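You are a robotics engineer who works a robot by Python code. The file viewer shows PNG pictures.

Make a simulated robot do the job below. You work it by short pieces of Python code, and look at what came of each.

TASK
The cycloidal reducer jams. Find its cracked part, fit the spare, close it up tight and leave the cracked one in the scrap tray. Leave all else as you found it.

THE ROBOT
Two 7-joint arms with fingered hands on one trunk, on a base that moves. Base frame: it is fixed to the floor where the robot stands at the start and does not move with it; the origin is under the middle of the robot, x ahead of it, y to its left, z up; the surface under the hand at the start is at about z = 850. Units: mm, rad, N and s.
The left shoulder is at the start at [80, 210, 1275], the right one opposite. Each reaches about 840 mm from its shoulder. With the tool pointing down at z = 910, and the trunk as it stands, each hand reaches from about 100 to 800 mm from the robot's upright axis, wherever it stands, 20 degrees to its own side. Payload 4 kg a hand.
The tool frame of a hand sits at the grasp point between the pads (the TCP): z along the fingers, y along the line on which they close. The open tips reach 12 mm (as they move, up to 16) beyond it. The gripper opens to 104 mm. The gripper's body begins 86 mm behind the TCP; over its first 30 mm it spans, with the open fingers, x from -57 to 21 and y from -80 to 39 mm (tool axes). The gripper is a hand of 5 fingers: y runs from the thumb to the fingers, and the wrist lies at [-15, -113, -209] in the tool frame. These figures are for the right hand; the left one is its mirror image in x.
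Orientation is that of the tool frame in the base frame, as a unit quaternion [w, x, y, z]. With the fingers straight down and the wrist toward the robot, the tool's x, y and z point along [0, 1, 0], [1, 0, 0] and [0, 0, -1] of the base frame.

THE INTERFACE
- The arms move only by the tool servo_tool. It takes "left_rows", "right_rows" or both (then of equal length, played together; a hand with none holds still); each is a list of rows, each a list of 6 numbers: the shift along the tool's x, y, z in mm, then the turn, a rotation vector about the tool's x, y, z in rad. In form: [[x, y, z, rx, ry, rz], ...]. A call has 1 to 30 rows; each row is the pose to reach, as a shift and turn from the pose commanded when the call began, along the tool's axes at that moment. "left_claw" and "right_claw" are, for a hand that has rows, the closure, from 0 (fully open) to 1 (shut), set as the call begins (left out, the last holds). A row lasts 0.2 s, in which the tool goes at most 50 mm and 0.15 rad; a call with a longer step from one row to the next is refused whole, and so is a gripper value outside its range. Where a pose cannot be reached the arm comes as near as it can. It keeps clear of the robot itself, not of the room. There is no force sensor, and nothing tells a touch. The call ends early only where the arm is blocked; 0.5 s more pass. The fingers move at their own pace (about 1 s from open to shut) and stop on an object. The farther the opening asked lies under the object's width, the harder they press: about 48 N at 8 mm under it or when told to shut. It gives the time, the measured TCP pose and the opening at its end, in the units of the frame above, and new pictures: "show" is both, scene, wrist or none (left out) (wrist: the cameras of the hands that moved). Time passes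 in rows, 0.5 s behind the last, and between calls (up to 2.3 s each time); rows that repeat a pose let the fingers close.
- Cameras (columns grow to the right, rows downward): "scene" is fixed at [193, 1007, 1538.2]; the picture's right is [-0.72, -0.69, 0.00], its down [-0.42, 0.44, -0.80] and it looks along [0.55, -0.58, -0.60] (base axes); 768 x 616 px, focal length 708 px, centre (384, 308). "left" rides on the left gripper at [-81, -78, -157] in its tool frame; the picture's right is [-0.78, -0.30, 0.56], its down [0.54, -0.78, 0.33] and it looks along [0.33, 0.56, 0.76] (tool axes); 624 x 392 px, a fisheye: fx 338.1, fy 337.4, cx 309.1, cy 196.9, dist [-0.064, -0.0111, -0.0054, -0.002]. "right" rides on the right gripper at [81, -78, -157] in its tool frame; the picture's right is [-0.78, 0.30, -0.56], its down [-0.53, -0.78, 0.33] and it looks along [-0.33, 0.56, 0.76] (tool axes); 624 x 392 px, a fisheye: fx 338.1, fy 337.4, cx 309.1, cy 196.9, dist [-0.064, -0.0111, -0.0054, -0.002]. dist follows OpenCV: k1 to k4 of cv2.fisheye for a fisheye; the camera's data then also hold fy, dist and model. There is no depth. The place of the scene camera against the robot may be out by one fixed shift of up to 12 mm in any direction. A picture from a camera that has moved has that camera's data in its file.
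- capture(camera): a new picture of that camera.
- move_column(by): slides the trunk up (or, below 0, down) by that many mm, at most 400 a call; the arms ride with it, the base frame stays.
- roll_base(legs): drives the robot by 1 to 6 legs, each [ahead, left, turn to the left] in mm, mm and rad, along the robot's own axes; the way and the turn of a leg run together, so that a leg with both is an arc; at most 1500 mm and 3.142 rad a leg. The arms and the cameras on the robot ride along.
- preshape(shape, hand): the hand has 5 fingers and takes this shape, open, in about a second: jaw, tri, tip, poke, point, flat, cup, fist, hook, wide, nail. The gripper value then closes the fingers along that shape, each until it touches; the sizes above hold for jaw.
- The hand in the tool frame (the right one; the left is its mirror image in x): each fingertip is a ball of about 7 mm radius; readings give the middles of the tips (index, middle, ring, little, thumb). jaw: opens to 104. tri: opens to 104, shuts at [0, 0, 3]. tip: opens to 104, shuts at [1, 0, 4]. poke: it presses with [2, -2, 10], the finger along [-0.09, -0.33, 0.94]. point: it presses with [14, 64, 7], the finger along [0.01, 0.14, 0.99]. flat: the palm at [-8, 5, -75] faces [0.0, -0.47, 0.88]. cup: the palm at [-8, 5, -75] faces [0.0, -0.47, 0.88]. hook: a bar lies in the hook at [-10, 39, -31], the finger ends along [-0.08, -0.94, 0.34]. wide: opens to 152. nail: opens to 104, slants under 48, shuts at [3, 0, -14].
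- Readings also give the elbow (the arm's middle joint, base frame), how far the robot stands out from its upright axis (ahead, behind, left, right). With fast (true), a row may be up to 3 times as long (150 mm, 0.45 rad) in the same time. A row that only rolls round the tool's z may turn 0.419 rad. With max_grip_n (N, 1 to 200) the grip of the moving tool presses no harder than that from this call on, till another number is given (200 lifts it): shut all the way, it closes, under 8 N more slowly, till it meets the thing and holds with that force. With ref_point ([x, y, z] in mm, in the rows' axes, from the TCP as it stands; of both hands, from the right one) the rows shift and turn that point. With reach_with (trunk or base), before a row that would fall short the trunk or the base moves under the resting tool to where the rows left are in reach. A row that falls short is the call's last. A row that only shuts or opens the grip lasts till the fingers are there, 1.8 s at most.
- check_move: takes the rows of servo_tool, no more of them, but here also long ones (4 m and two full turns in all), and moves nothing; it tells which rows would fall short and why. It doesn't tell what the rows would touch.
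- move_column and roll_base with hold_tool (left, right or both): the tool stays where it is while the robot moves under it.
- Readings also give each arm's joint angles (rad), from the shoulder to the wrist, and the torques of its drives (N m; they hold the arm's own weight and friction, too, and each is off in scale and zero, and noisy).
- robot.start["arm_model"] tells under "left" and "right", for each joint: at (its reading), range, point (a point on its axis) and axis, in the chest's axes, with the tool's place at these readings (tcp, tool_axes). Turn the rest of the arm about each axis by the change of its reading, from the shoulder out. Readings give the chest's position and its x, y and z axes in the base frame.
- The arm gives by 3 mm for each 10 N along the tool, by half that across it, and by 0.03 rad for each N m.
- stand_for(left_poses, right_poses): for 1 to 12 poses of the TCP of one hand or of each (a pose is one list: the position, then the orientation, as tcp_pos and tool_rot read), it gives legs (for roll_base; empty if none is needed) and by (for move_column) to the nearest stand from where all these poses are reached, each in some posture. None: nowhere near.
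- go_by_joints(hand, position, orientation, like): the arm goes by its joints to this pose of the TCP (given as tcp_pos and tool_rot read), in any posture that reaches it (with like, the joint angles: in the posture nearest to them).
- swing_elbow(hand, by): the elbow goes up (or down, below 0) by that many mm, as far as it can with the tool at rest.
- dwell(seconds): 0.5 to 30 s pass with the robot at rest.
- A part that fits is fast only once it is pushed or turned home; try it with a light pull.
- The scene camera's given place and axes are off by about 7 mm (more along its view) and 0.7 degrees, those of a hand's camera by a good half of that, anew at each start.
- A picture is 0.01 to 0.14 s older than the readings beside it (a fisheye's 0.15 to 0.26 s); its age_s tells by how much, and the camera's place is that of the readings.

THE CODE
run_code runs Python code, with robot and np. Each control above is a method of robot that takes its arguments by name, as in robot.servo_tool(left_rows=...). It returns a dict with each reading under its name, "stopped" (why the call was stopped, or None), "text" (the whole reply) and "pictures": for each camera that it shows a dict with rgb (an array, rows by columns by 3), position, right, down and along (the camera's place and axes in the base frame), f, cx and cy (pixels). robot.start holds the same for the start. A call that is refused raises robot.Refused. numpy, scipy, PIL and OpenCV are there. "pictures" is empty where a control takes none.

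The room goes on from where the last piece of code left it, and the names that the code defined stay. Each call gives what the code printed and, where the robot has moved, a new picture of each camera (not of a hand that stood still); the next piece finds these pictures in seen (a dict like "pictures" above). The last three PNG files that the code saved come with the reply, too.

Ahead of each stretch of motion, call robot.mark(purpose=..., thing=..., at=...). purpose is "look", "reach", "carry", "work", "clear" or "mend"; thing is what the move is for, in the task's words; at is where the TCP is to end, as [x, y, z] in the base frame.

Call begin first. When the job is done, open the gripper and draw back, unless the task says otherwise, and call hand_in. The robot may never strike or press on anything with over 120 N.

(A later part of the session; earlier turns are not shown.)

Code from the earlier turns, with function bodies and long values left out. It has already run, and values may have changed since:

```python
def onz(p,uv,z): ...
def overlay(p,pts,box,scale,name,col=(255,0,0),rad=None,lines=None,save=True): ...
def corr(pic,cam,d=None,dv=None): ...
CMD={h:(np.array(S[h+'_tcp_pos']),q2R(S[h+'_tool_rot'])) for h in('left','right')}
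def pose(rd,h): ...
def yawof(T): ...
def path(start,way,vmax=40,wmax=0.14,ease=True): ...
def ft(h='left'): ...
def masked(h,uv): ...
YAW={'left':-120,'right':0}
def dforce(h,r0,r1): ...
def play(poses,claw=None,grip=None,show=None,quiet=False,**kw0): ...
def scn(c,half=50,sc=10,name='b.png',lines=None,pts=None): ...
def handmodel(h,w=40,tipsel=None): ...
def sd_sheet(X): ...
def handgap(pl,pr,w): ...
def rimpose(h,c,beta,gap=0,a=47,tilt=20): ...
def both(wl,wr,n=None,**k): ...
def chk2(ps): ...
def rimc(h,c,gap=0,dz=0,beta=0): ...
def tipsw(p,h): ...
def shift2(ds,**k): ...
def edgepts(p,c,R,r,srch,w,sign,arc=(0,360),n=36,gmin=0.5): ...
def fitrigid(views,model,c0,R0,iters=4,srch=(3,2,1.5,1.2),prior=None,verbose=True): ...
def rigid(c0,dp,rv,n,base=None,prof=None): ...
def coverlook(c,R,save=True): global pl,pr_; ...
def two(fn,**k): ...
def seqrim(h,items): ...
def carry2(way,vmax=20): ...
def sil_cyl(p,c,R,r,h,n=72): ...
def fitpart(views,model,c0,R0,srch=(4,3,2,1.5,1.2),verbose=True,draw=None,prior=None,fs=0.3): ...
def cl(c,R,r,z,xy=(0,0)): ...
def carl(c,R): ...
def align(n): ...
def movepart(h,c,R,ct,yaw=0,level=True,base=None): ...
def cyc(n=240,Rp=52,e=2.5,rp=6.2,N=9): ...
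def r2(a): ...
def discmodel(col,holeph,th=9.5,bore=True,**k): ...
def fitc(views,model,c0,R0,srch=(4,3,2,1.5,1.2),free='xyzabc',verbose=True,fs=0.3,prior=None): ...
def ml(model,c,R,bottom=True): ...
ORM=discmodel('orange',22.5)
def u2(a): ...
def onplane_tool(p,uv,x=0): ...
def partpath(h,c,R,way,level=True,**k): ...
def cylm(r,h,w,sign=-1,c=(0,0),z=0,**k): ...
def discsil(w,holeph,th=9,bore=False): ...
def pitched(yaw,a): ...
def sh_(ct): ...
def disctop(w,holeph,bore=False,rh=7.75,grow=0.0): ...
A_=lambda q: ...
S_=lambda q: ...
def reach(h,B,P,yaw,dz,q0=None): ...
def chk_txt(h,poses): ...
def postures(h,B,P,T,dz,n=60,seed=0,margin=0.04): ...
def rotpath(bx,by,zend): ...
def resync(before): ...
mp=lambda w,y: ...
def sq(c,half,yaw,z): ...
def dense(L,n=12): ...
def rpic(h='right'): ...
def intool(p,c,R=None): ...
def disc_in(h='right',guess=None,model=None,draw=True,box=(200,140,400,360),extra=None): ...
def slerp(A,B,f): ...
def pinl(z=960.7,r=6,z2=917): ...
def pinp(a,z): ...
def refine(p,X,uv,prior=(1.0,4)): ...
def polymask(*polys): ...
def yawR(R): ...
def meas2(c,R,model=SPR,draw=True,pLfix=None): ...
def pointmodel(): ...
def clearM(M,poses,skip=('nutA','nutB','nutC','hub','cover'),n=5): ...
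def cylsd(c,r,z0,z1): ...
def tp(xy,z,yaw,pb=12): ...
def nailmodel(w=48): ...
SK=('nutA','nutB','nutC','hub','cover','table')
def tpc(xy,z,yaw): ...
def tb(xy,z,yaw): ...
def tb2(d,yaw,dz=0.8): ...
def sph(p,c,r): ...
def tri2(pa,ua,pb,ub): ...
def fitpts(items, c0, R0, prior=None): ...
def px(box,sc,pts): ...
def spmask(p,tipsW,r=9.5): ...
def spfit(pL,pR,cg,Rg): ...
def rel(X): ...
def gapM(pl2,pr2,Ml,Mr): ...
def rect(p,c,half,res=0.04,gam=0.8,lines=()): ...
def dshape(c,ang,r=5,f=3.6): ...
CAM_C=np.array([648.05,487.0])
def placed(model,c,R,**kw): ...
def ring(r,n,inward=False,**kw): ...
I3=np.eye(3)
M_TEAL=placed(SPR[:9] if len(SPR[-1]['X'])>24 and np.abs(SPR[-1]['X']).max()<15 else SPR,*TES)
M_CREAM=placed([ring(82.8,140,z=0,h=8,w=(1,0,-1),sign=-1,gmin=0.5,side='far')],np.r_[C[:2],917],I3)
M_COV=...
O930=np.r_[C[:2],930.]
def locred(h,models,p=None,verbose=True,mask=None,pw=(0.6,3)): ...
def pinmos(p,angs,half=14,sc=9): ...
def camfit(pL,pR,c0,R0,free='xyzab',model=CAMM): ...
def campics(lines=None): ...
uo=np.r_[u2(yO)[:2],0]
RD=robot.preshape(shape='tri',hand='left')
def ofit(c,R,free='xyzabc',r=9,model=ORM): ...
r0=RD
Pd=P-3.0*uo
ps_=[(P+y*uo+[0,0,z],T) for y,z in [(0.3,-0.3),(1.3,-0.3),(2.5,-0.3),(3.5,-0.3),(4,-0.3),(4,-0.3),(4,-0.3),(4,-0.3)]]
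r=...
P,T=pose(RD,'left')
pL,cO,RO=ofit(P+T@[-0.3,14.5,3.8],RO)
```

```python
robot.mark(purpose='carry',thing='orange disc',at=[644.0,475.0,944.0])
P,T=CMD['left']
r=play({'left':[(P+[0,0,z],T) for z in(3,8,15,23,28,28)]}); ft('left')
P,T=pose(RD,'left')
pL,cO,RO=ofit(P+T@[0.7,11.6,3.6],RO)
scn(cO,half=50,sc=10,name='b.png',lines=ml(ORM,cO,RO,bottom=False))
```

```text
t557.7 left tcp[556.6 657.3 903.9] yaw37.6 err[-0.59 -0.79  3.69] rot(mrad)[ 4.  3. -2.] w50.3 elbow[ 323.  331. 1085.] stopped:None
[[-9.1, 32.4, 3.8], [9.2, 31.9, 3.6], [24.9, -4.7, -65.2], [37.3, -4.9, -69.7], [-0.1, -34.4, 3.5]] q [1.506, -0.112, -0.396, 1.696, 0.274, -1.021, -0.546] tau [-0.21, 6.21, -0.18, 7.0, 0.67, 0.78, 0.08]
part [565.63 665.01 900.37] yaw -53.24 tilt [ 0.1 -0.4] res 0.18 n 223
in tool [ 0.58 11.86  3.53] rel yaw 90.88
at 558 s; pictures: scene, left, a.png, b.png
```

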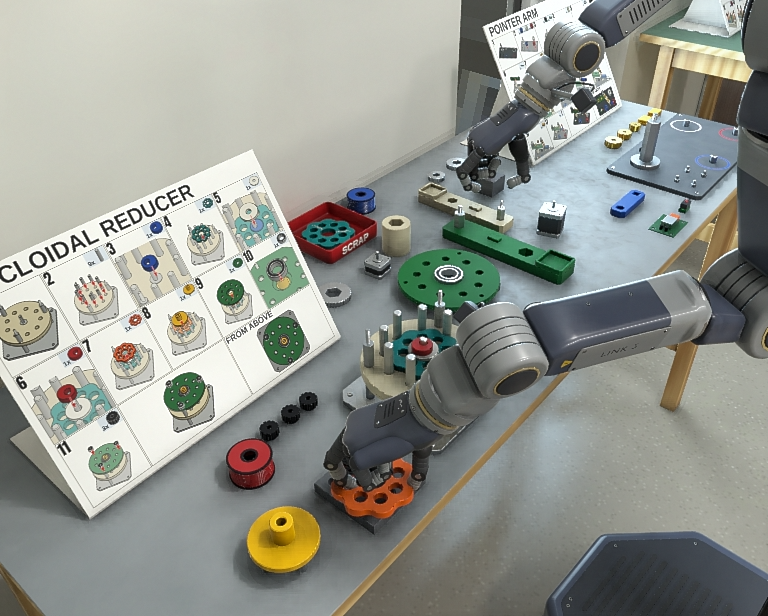

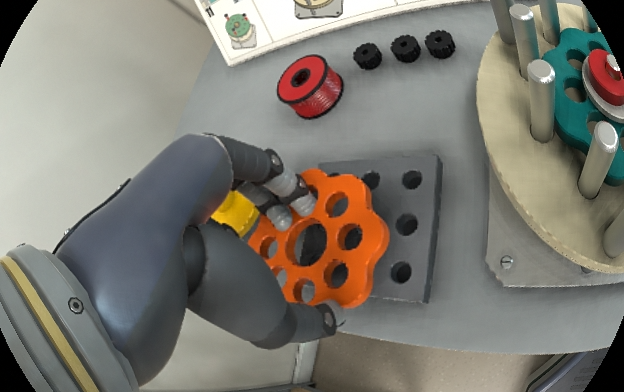

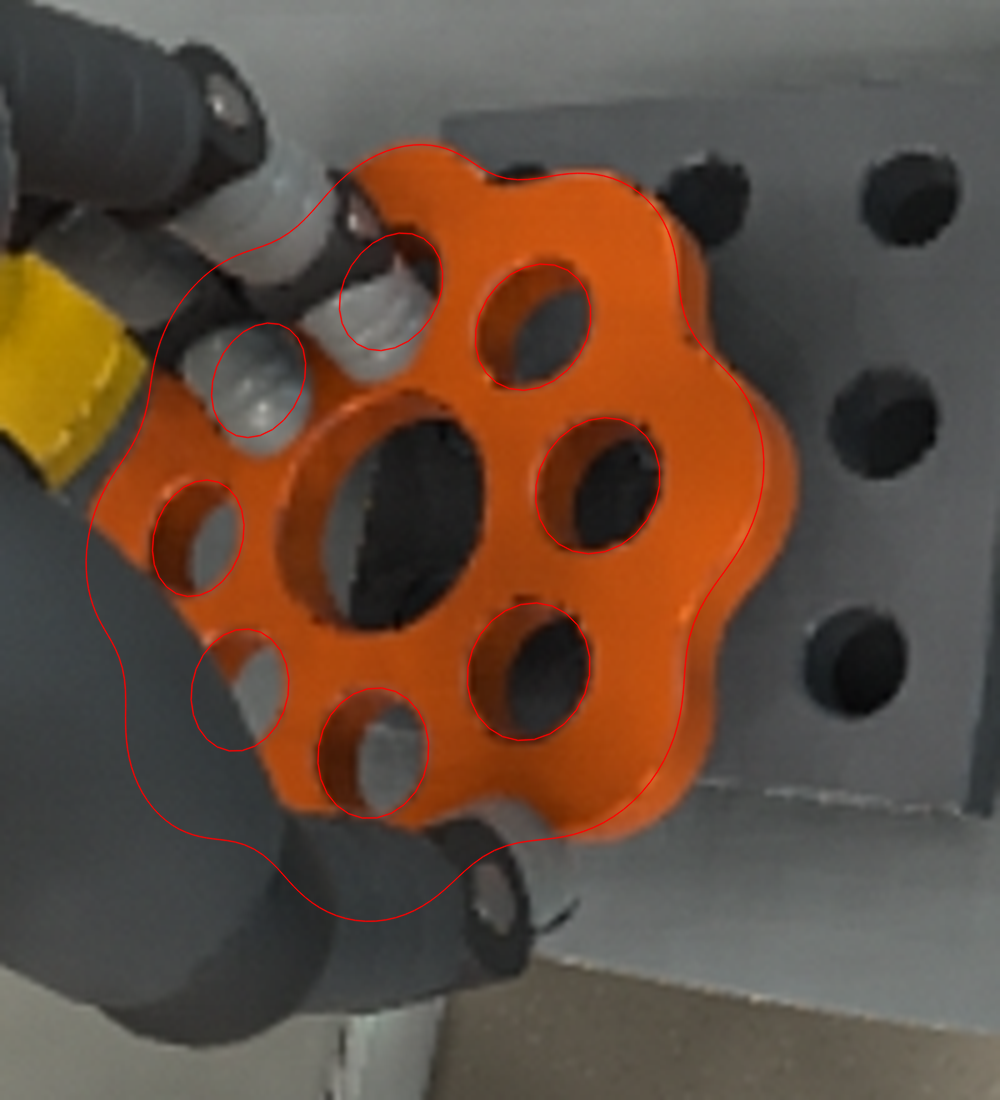

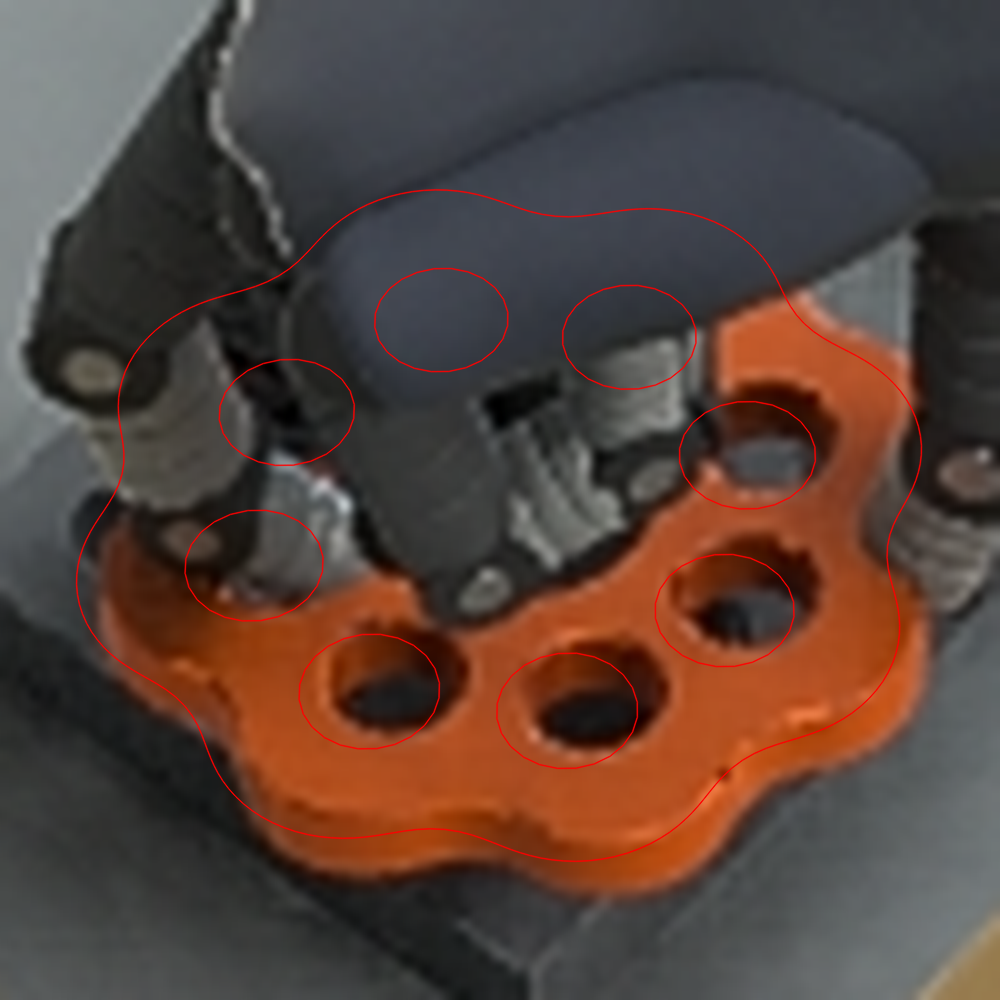

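```python
OR_C=np.array([648.05,486.9]); OR_Y=-17.6
GO=intool(pL,cO,RO)
Pt,Tt=movepart('left',cO,RO,np.r_[OR_C,978.5],OR_Y-yawR(RO)); print(Pt,yawof(Tt))
T0=CMD['left'][1]
way=[(np.array([562,648,955.]),slerp(T0,Tt,0.15)),(np.array([590,595,996.]),slerp(T0,Tt,0.5)),(Pt+[-3,8,18],Tt),(Pt,Tt)]
ps_=path(CMD['left'],way,vmax=24,wmax=0.08)
MO=np.vstack([handmodel('left',60),[(GO[0][0]+43*np.cos(a),GO[0][1]+43*np.sin(a),8,6) for a in np.linspace(0,6.28,24)]])
print(len(ps_),clearM(MO,[(P+[0,0,3],T) for P,T in ps_],SK)); print(chk_txt('left',ps_+[(Pt-[0,0,20],Tt),(Pt-[0,0,38],Tt)]))
r=play({'left':ps_+[ps_[-1]]}); YAW['left']=73.3; ft('left')
def ofit2(guess,models=None,draw=True):
    p0=rpic('left'); P,T=p0['tcp']; tips=[P+T@np.array(RD['left_fingertips'][i]) for i in(0,1,4)]
    cg=P+T@guess[0]; Rg=T@guess[1]
    p0['mask']=lambda u,m=spmask(p0,tips,9): m(u) or masked('left',u)
    c,R=fitc([p0],ORM,cg,Rg,srch=(3,2,1.5,1.2),verbose=False); g=intool(p0,c,R)
    print('in tool',g[0].round(2),'n',g[1][:,2].round(3),'rel yaw %.2f'%(yawof(T)-yawR(R)))
    dm=lambda u: np.linalg.norm(onz(p0,np.array([u]),c[2]-4)[0,:2]-c[:2])<53
    p=locred('left',models or [M_TEAL,M_CREAM,M_COV],p=p0,mask=dm); P,T=p['tcp']
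    c,R=P+T@g[0],T@g[1]; print('left cam:',c.round(2),'yaw %.2f'%yawR(R),'tilt',np.degrees(R[:2,2]).round(2))
    return p,c,R,g
pL,cO,RO,GO=ofit2(GO)
pS=corr(robot.capture(camera='scene')['pictures']['scene'],'scene')
overlay(pL,None,(230,120,500,392),4,'a.png',lines=ml(ORM,cO,RO,bottom=False)+pinl()+ml(M_CREAM,O930,I3,bottom=False))
scn(cO-[0,0,15],half=60,sc=9,name='b.png',lines=ml(ORM,cO,RO,bottom=False)+pinl(z2=0))
```

```text
[645.23 476.36 978.37] 73.38753587157268
13 [('pins', (6.3, [30.0, 43.0, 8.0])), ('postB', (17.4, [-14.0, 52.0, 8.0])), ('postC', (19.5, [42.0, 0.0, 8.0])), ('postA', (23.5, [-24.0, -23.0, 8.0])), ('block', (34.3, [-2.0, 55.0, 8.0]))]
every row is in reach
t561.3 left tcp[644.5 475.7 980.2] yaw73.2 err[-0.73 -0.66  1.83] rot(mrad)[ 2. -0. -3.] w50.4 elbow[ 313.  377. 1081.] stopped:None
[[-9.1, 32.4, 3.8], [9.2, 31.9, 3.6], [25.2, -3.6, -64.7], [37.3, -4.9, -69.7], [0.8, -33.5, 2.4]] q [1.147, -0.01, -1.173, 1.883, -0.63, -1.651, 1.175] tau [0.1, 3.23, 0.2, 6.05, -0.9, 0.47, -0.02]
in tool [ 0.51 11.81  3.24] n [ 0.01 -0.   -1.  ] rel yaw 90.62
left shift at axis [ 0.51 -1.2   1.94] rot [1.6 4.4 6.6] n [150] tcp [645.29 474.4  982.14]
left cam: [648.15 485.86 978.88] yaw -17.04 tilt [-0.59  0.04]
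at 561 s; pictures: scene, left, a.png, b.png
```

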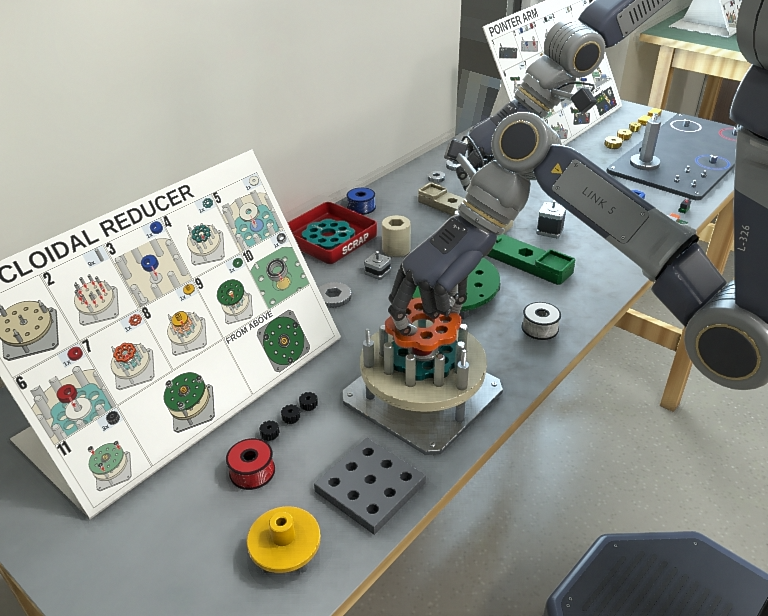

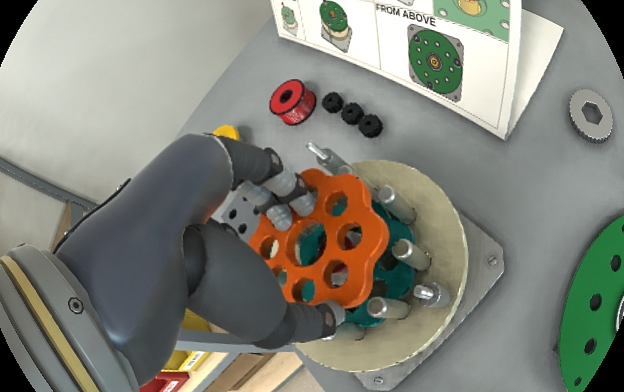

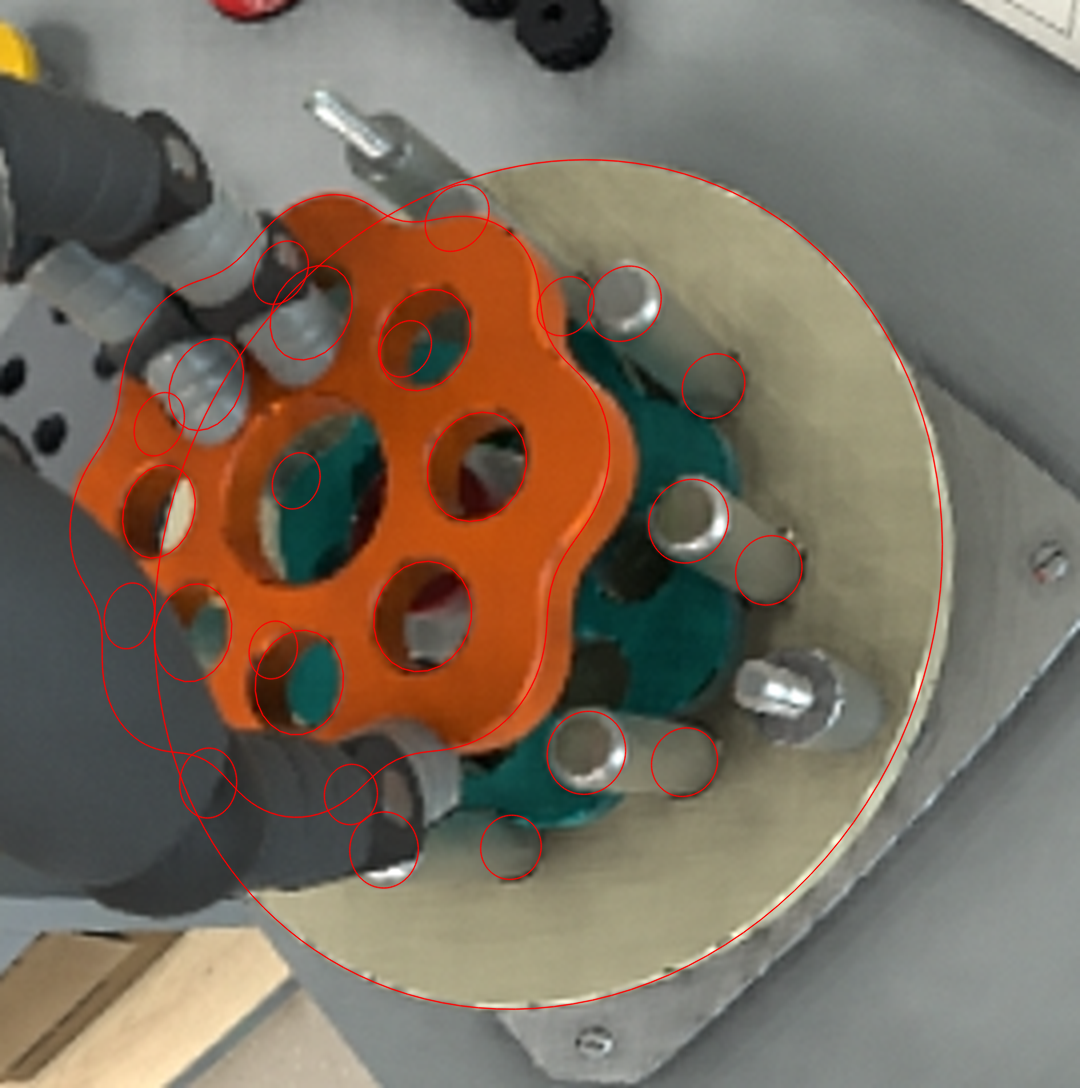

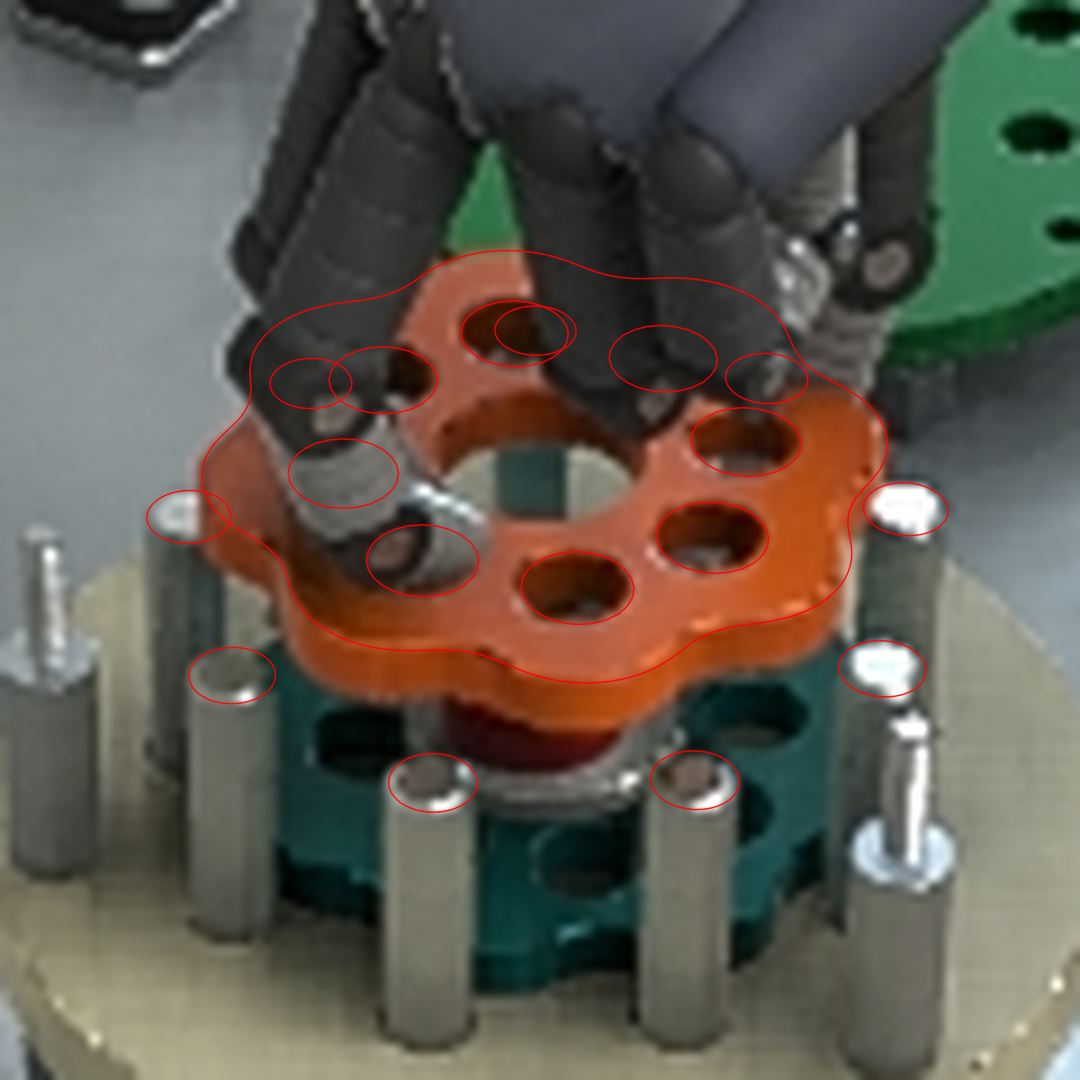

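```python
def ojoint(pL,cO,RO):
    pS=corr(robot.capture(camera='scene')['pictures']['scene'],'scene')
    P,T=pL['tcp']; tips=[P+T@np.array(RD['left_fingertips'][i]) for i in(0,1,4)]
    pL['mask']=lambda u,m=spmask(pL,tips,9): m(u) or masked('left',u)
    return fitc([pL,pS],ORM,cO,RO,srch=(2,1.5,1.2))
cJ,RJ=ojoint(pL,cO,RO)
Pt,Tt=movepart('left',cJ,RJ,np.r_[OR_C,972.3],(OR_Y-yawR(RJ))*0.7,level=False)
P,T=CMD['left']
r=play({'left':[((P+Pt)/2,Tt),(Pt,Tt),(Pt,Tt)]})
pL,cO,RO,GO=ofit2(GO); cJ,RJ=ojoint(pL,cO,RO)
overlay(pL,None,(230,120,500,392),4,'a.png',lines=ml(ORM,cJ,RJ,bottom=False)+pinl(z2=0))
```

```text
part [648.36 485.91 979.04] yaw -17.41 tilt [-0.29  0.01] res 0.12 n 516
t562.0 left tcp[644.3 477.4 974.6] yaw73.2 err[-0.6   0.05  2.97] rot(mrad)[ 2.  2. -1.] w50.4 elbow[ 310.  371. 1082.] stopped:None
in tool [ 0.73 11.88  3.2 ] n [ 0.01 -0.   -1.  ] rel yaw 91.30
left shift at axis [ 0.35 -0.76  2.6 ] rot [2.2 4.7 8.1] n [147] tcp [644.92 476.51 977.21]
left cam: [647.56 488.12 974.  ] yaw -17.63 tilt [-0.51  0.07]
part [647.4  488.11 973.83] yaw -17.44 tilt [-0.47 -0.24] res 0.12 n 512
at 562 s; pictures: scene, left, a.png
```

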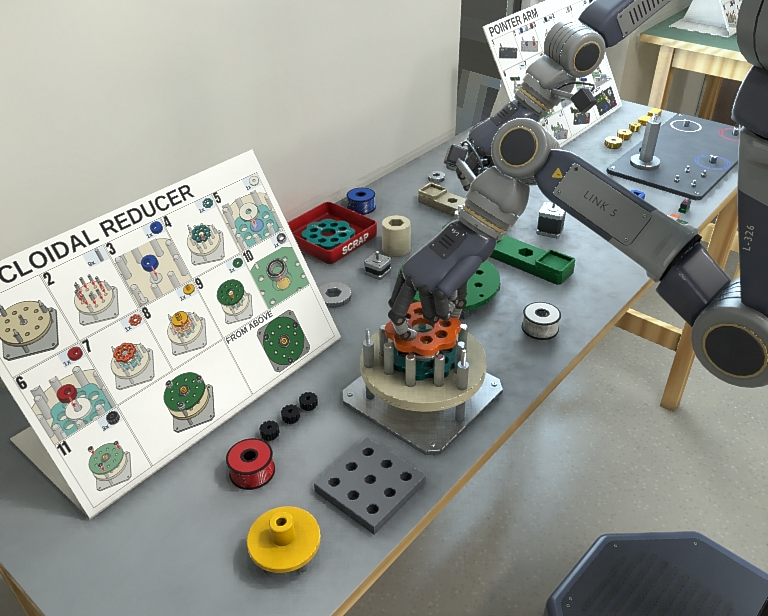

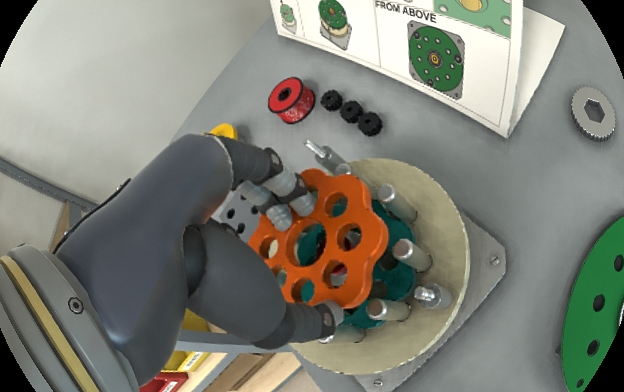

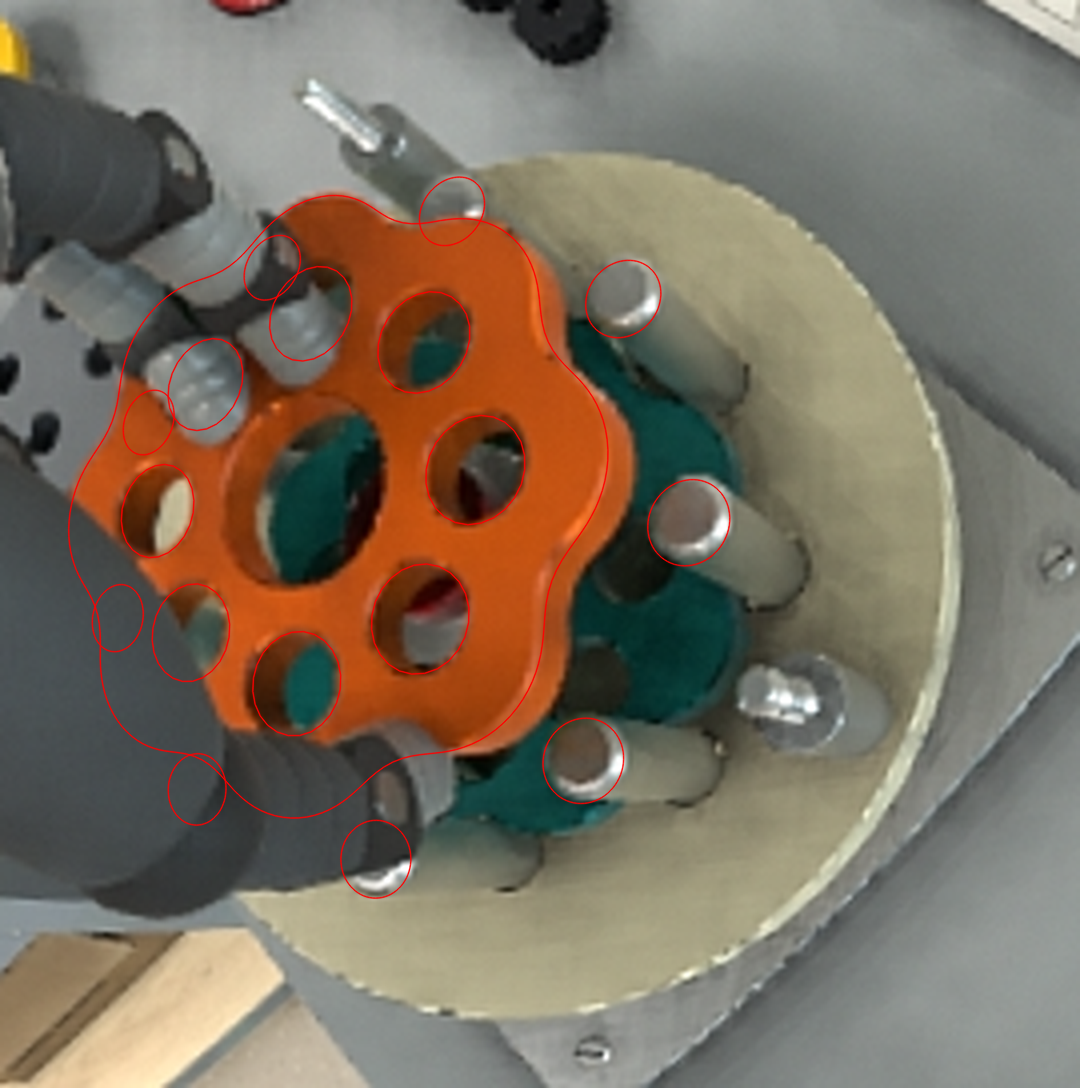

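```python
P,T=CMD['left']; r0=RD; d=np.array([0.45,-0.9,0])
r=play({'left':[(P+d-[0,0,z],T) for z in(1.5,3.5,6,8.5,8.5)]}); ft('left'); print(dforce('left',r0,r))
pL,cO,RO,GO=ofit2(GO); cJ,RJ=ojoint(pL,cO,RO)
overlay(pL,None,(230,120,500,392),4,'a.png',lines=ml(ORM,cJ,RJ,bottom=False))
scn(cJ-[0,0,5],half=60,sc=9,name='b.png')
```

```text
t563.1 left tcp[644.6 476.6 966.2] yaw73.2 err[-0.75  0.15  3.07] rot(mrad)[ 2.  2. -1.] w50.4 elbow[ 309.  366. 1081.] stopped:None
[[-9.1, 32.4, 3.8], [9.2, 31.9, 3.6], [25.2, -3.6, -64.7], [37.3, -4.9, -69.7], [-1.0, -34.1, 3.4]] q [1.154, -0.061, -1.145, 1.85, -0.663, -1.581, 1.168] tau [0.06, 2.58, 0.03, 6.34, -1.01, 0.41, 0.03]
[-0.44 -0.5   0.59]
in tool [ 0.53 12.25  3.6 ] n [-0.01 -0.01 -1.  ] rel yaw 90.28
left shift at axis [ 0.35 -0.16  2.82] rot [-4.5  8.1  7.7] n [128] tcp [645.3  476.58 969.09]
left cam: [648.23 488.46 965.38] yaw -16.64 tilt [ 0.78 -0.14]
part [648.03 488.01 965.91] yaw -16.21 tilt [ 0.9  -0.44] res 0.16 n 497
at 563 s; pictures: scene, left, a.png, b.png
```

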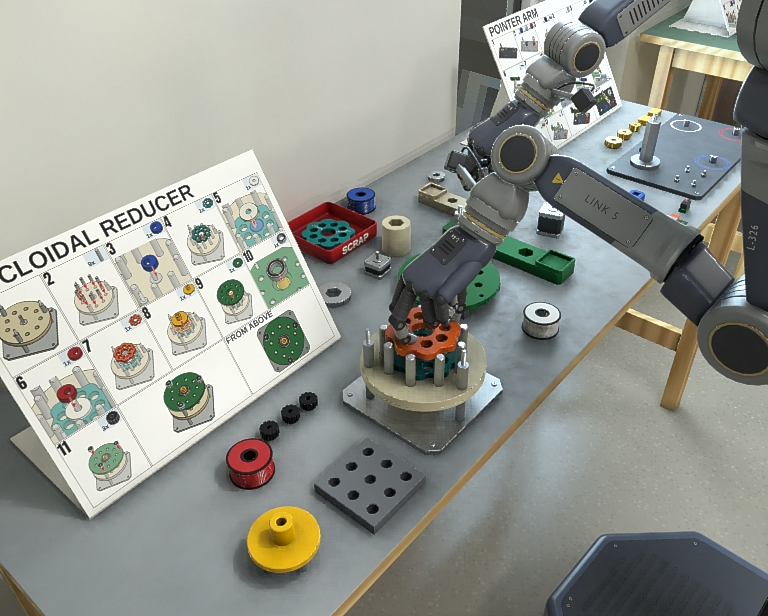

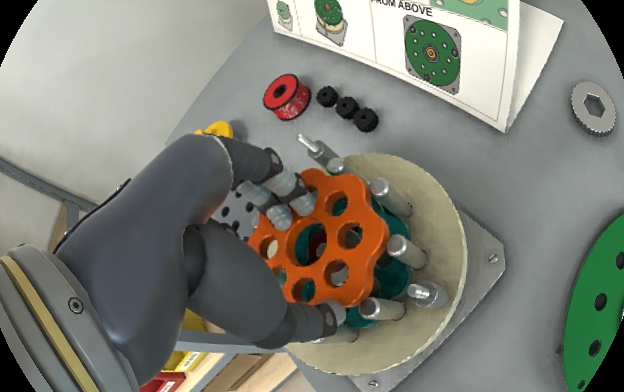

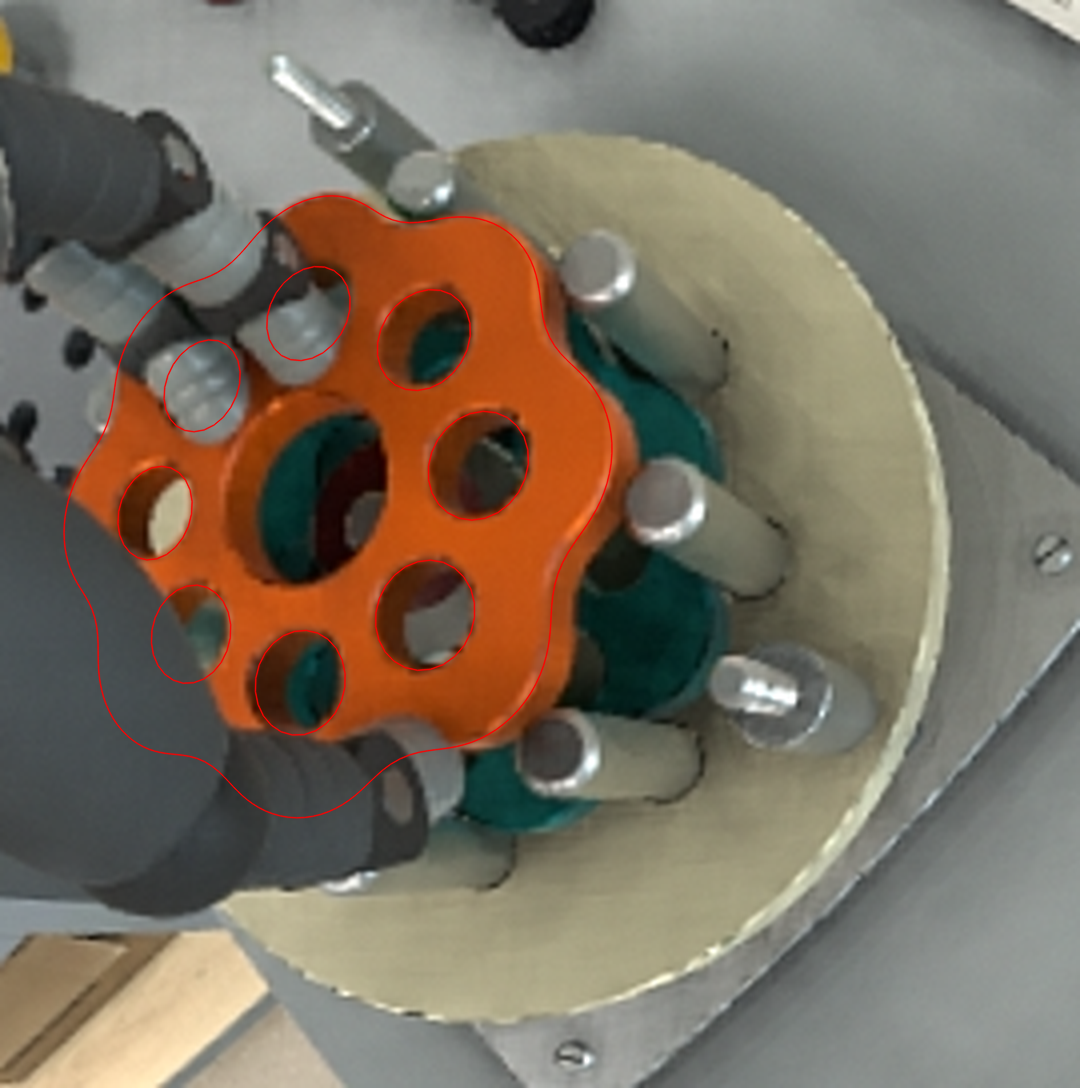

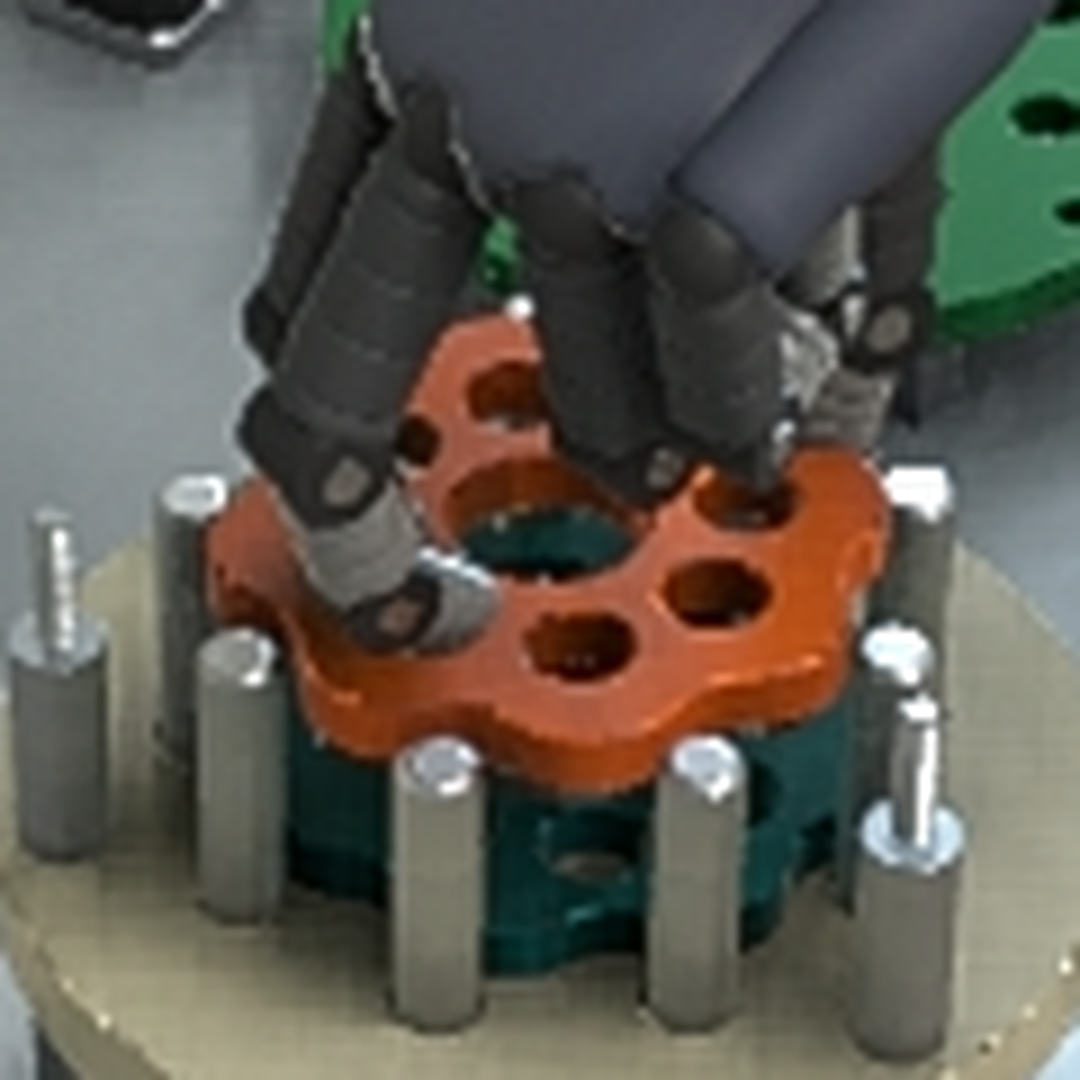

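```python
r0=RD
Pt,Tt=movepart('left',cJ,RJ,cJ+[0,-0.6,-13],-0.7,level=False)
r=play({'left':[(Pt+[0,0,z],Tt) for z in(10,5,1,0,0)]}); ft('left'); print(dforce('left',r0,r))
pL,cO,RO,GO=ofit2(GO); cJ,RJ=ojoint(pL,cO,RO)
overlay(pL,None,(230,120,500,392),4,'a.png',lines=[cl(np.r_[CAM_C,941.6],I3,13.9,0),cl(cJ,RJ,14.3,-9)])
```

```text
t564.3 left tcp[643.8 475.3 952.7] yaw72.8 err[-1.41 -0.59  2.57] rot(mrad)[4. 2. 3.] w50.4 elbow[ 306.  345. 1084.] stopped:None
[[-9.1, 32.4, 3.8], [9.2, 31.9, 3.6], [25.2, -3.6, -64.7], [37.3, -4.9, -69.7], [0.1, -33.8, 2.7]] q [1.223, -0.117, -1.171, 1.82, -0.702, -1.506, 1.147] tau [-0.16, 1.18, -0.15, 6.0, -0.85, 0.39, 0.08]
[ 0.01 -0.75 -0.8 ]
in tool [ 0.77 12.24  3.58] n [-0.01 -0.01 -1.  ] rel yaw 90.26
left shift at axis [ 0.14 -0.41  1.88] rot [-0.8  0.4  5.1] n [110] tcp [644.   474.89 954.58]
left cam: [646.85 486.82 951.  ] yaw -17.22 tilt [ 0.36 -0.43]
part [647.14 486.31 952.05] yaw -17.29 tilt [ 1.05 -0.27] res 0.16 n 449
at 564 s; pictures: scene, left, a.png
```

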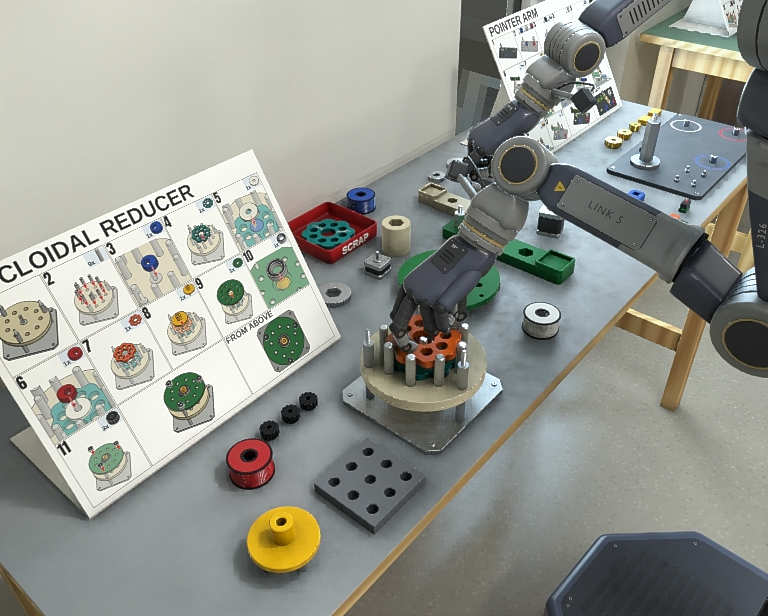

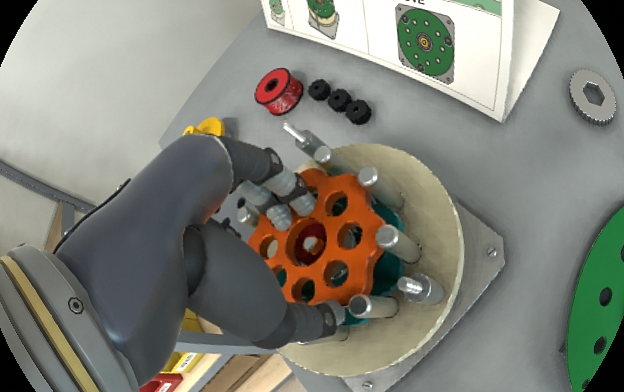

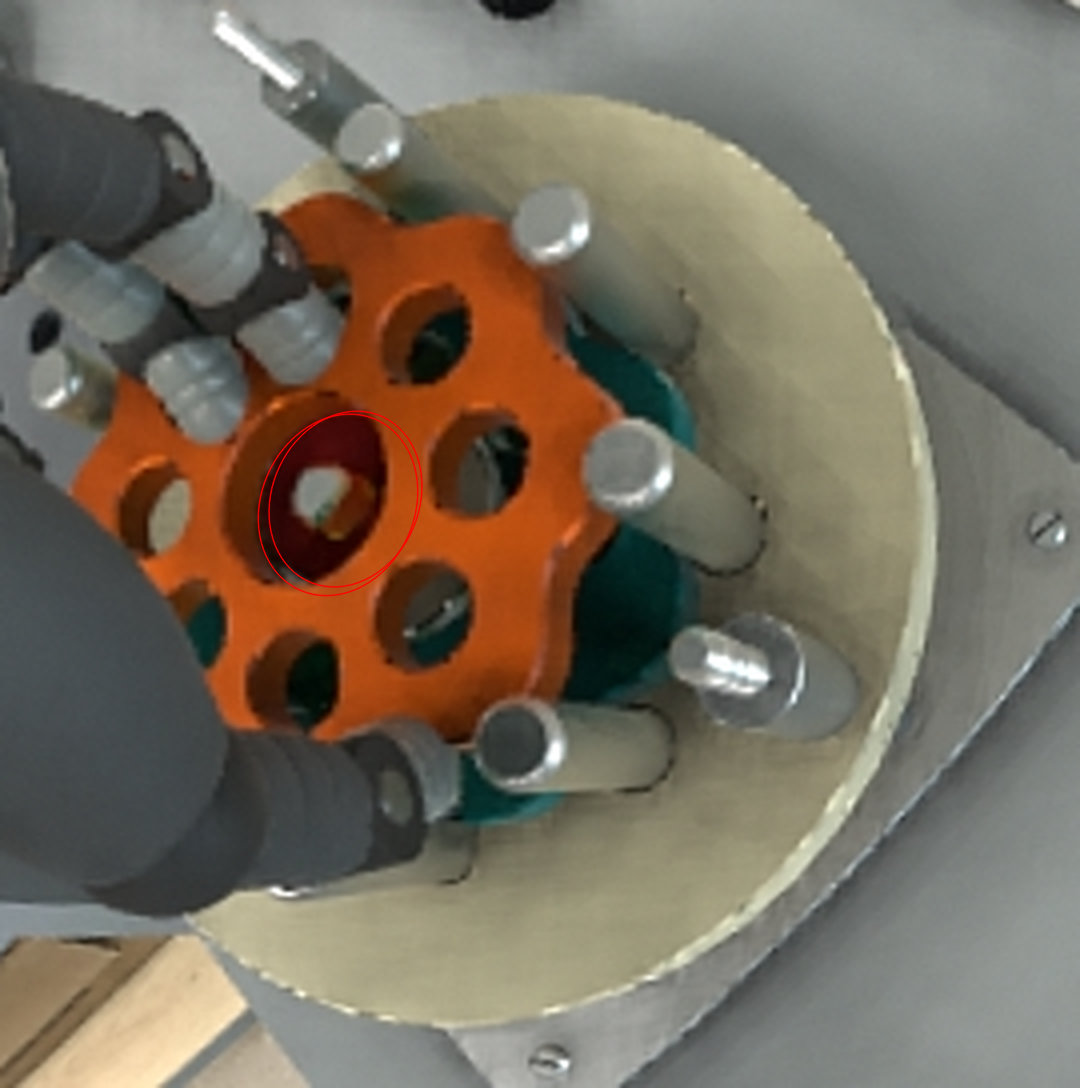

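```python
P,T=CMD['left']; r0=RD; d=np.array([0.75,0.55,0])
r=play({'left':[(P+d-[0,0,z],T) for z in(0.5,2,4.5,8,11,11)]}); ft('left'); print(dforce('left',r0,r))
pL,cO,RO,GO=ofit2(GO); cJ,RJ=ojoint(pL,cO,RO)
overlay(pL,None,(230,120,500,392),4,'a.png')
scn(cJ,half=60,sc=9,name='b.png')
```

```text
t565.5 left tcp[645.4 475.3 942.7] yaw72.8 err[-0.56 -1.14  3.57] rot(mrad)[6. 1. 3.] w50.5 elbow[ 301.  340. 1084.] stopped:None
[[-9.1, 32.4, 3.8], [9.2, 31.9, 3.6], [25.2, -3.6, -64.7], [35.9, -5.5, -69.8], [0.3, -32.8, 2.9]] q [1.218, -0.134, -1.15, 1.791, -0.717, -1.464, 1.155] tau [-1.0, -0.22, -0.78, 5.48, 0.05, 0.21, 0.06]
[-0.25 -3.14 -1.55]
in tool [ 0.99 12.55  3.02] n [-0.02  0.   -1.  ] rel yaw 90.41
left shift at axis [-1.28  1.76  2.51] rot [-22.8   0.7   2.1] n [108] tcp [644.15 477.34 945.41]
left cam: [646.91 489.55 942.15] yaw -17.55 tilt [0.67 1.01]
part [646.95 489.03 943.12] yaw -17.57 tilt [1.04 0.39] res 0.15 n 414
at 566 s; pictures: scene, left, a.png, b.png
```

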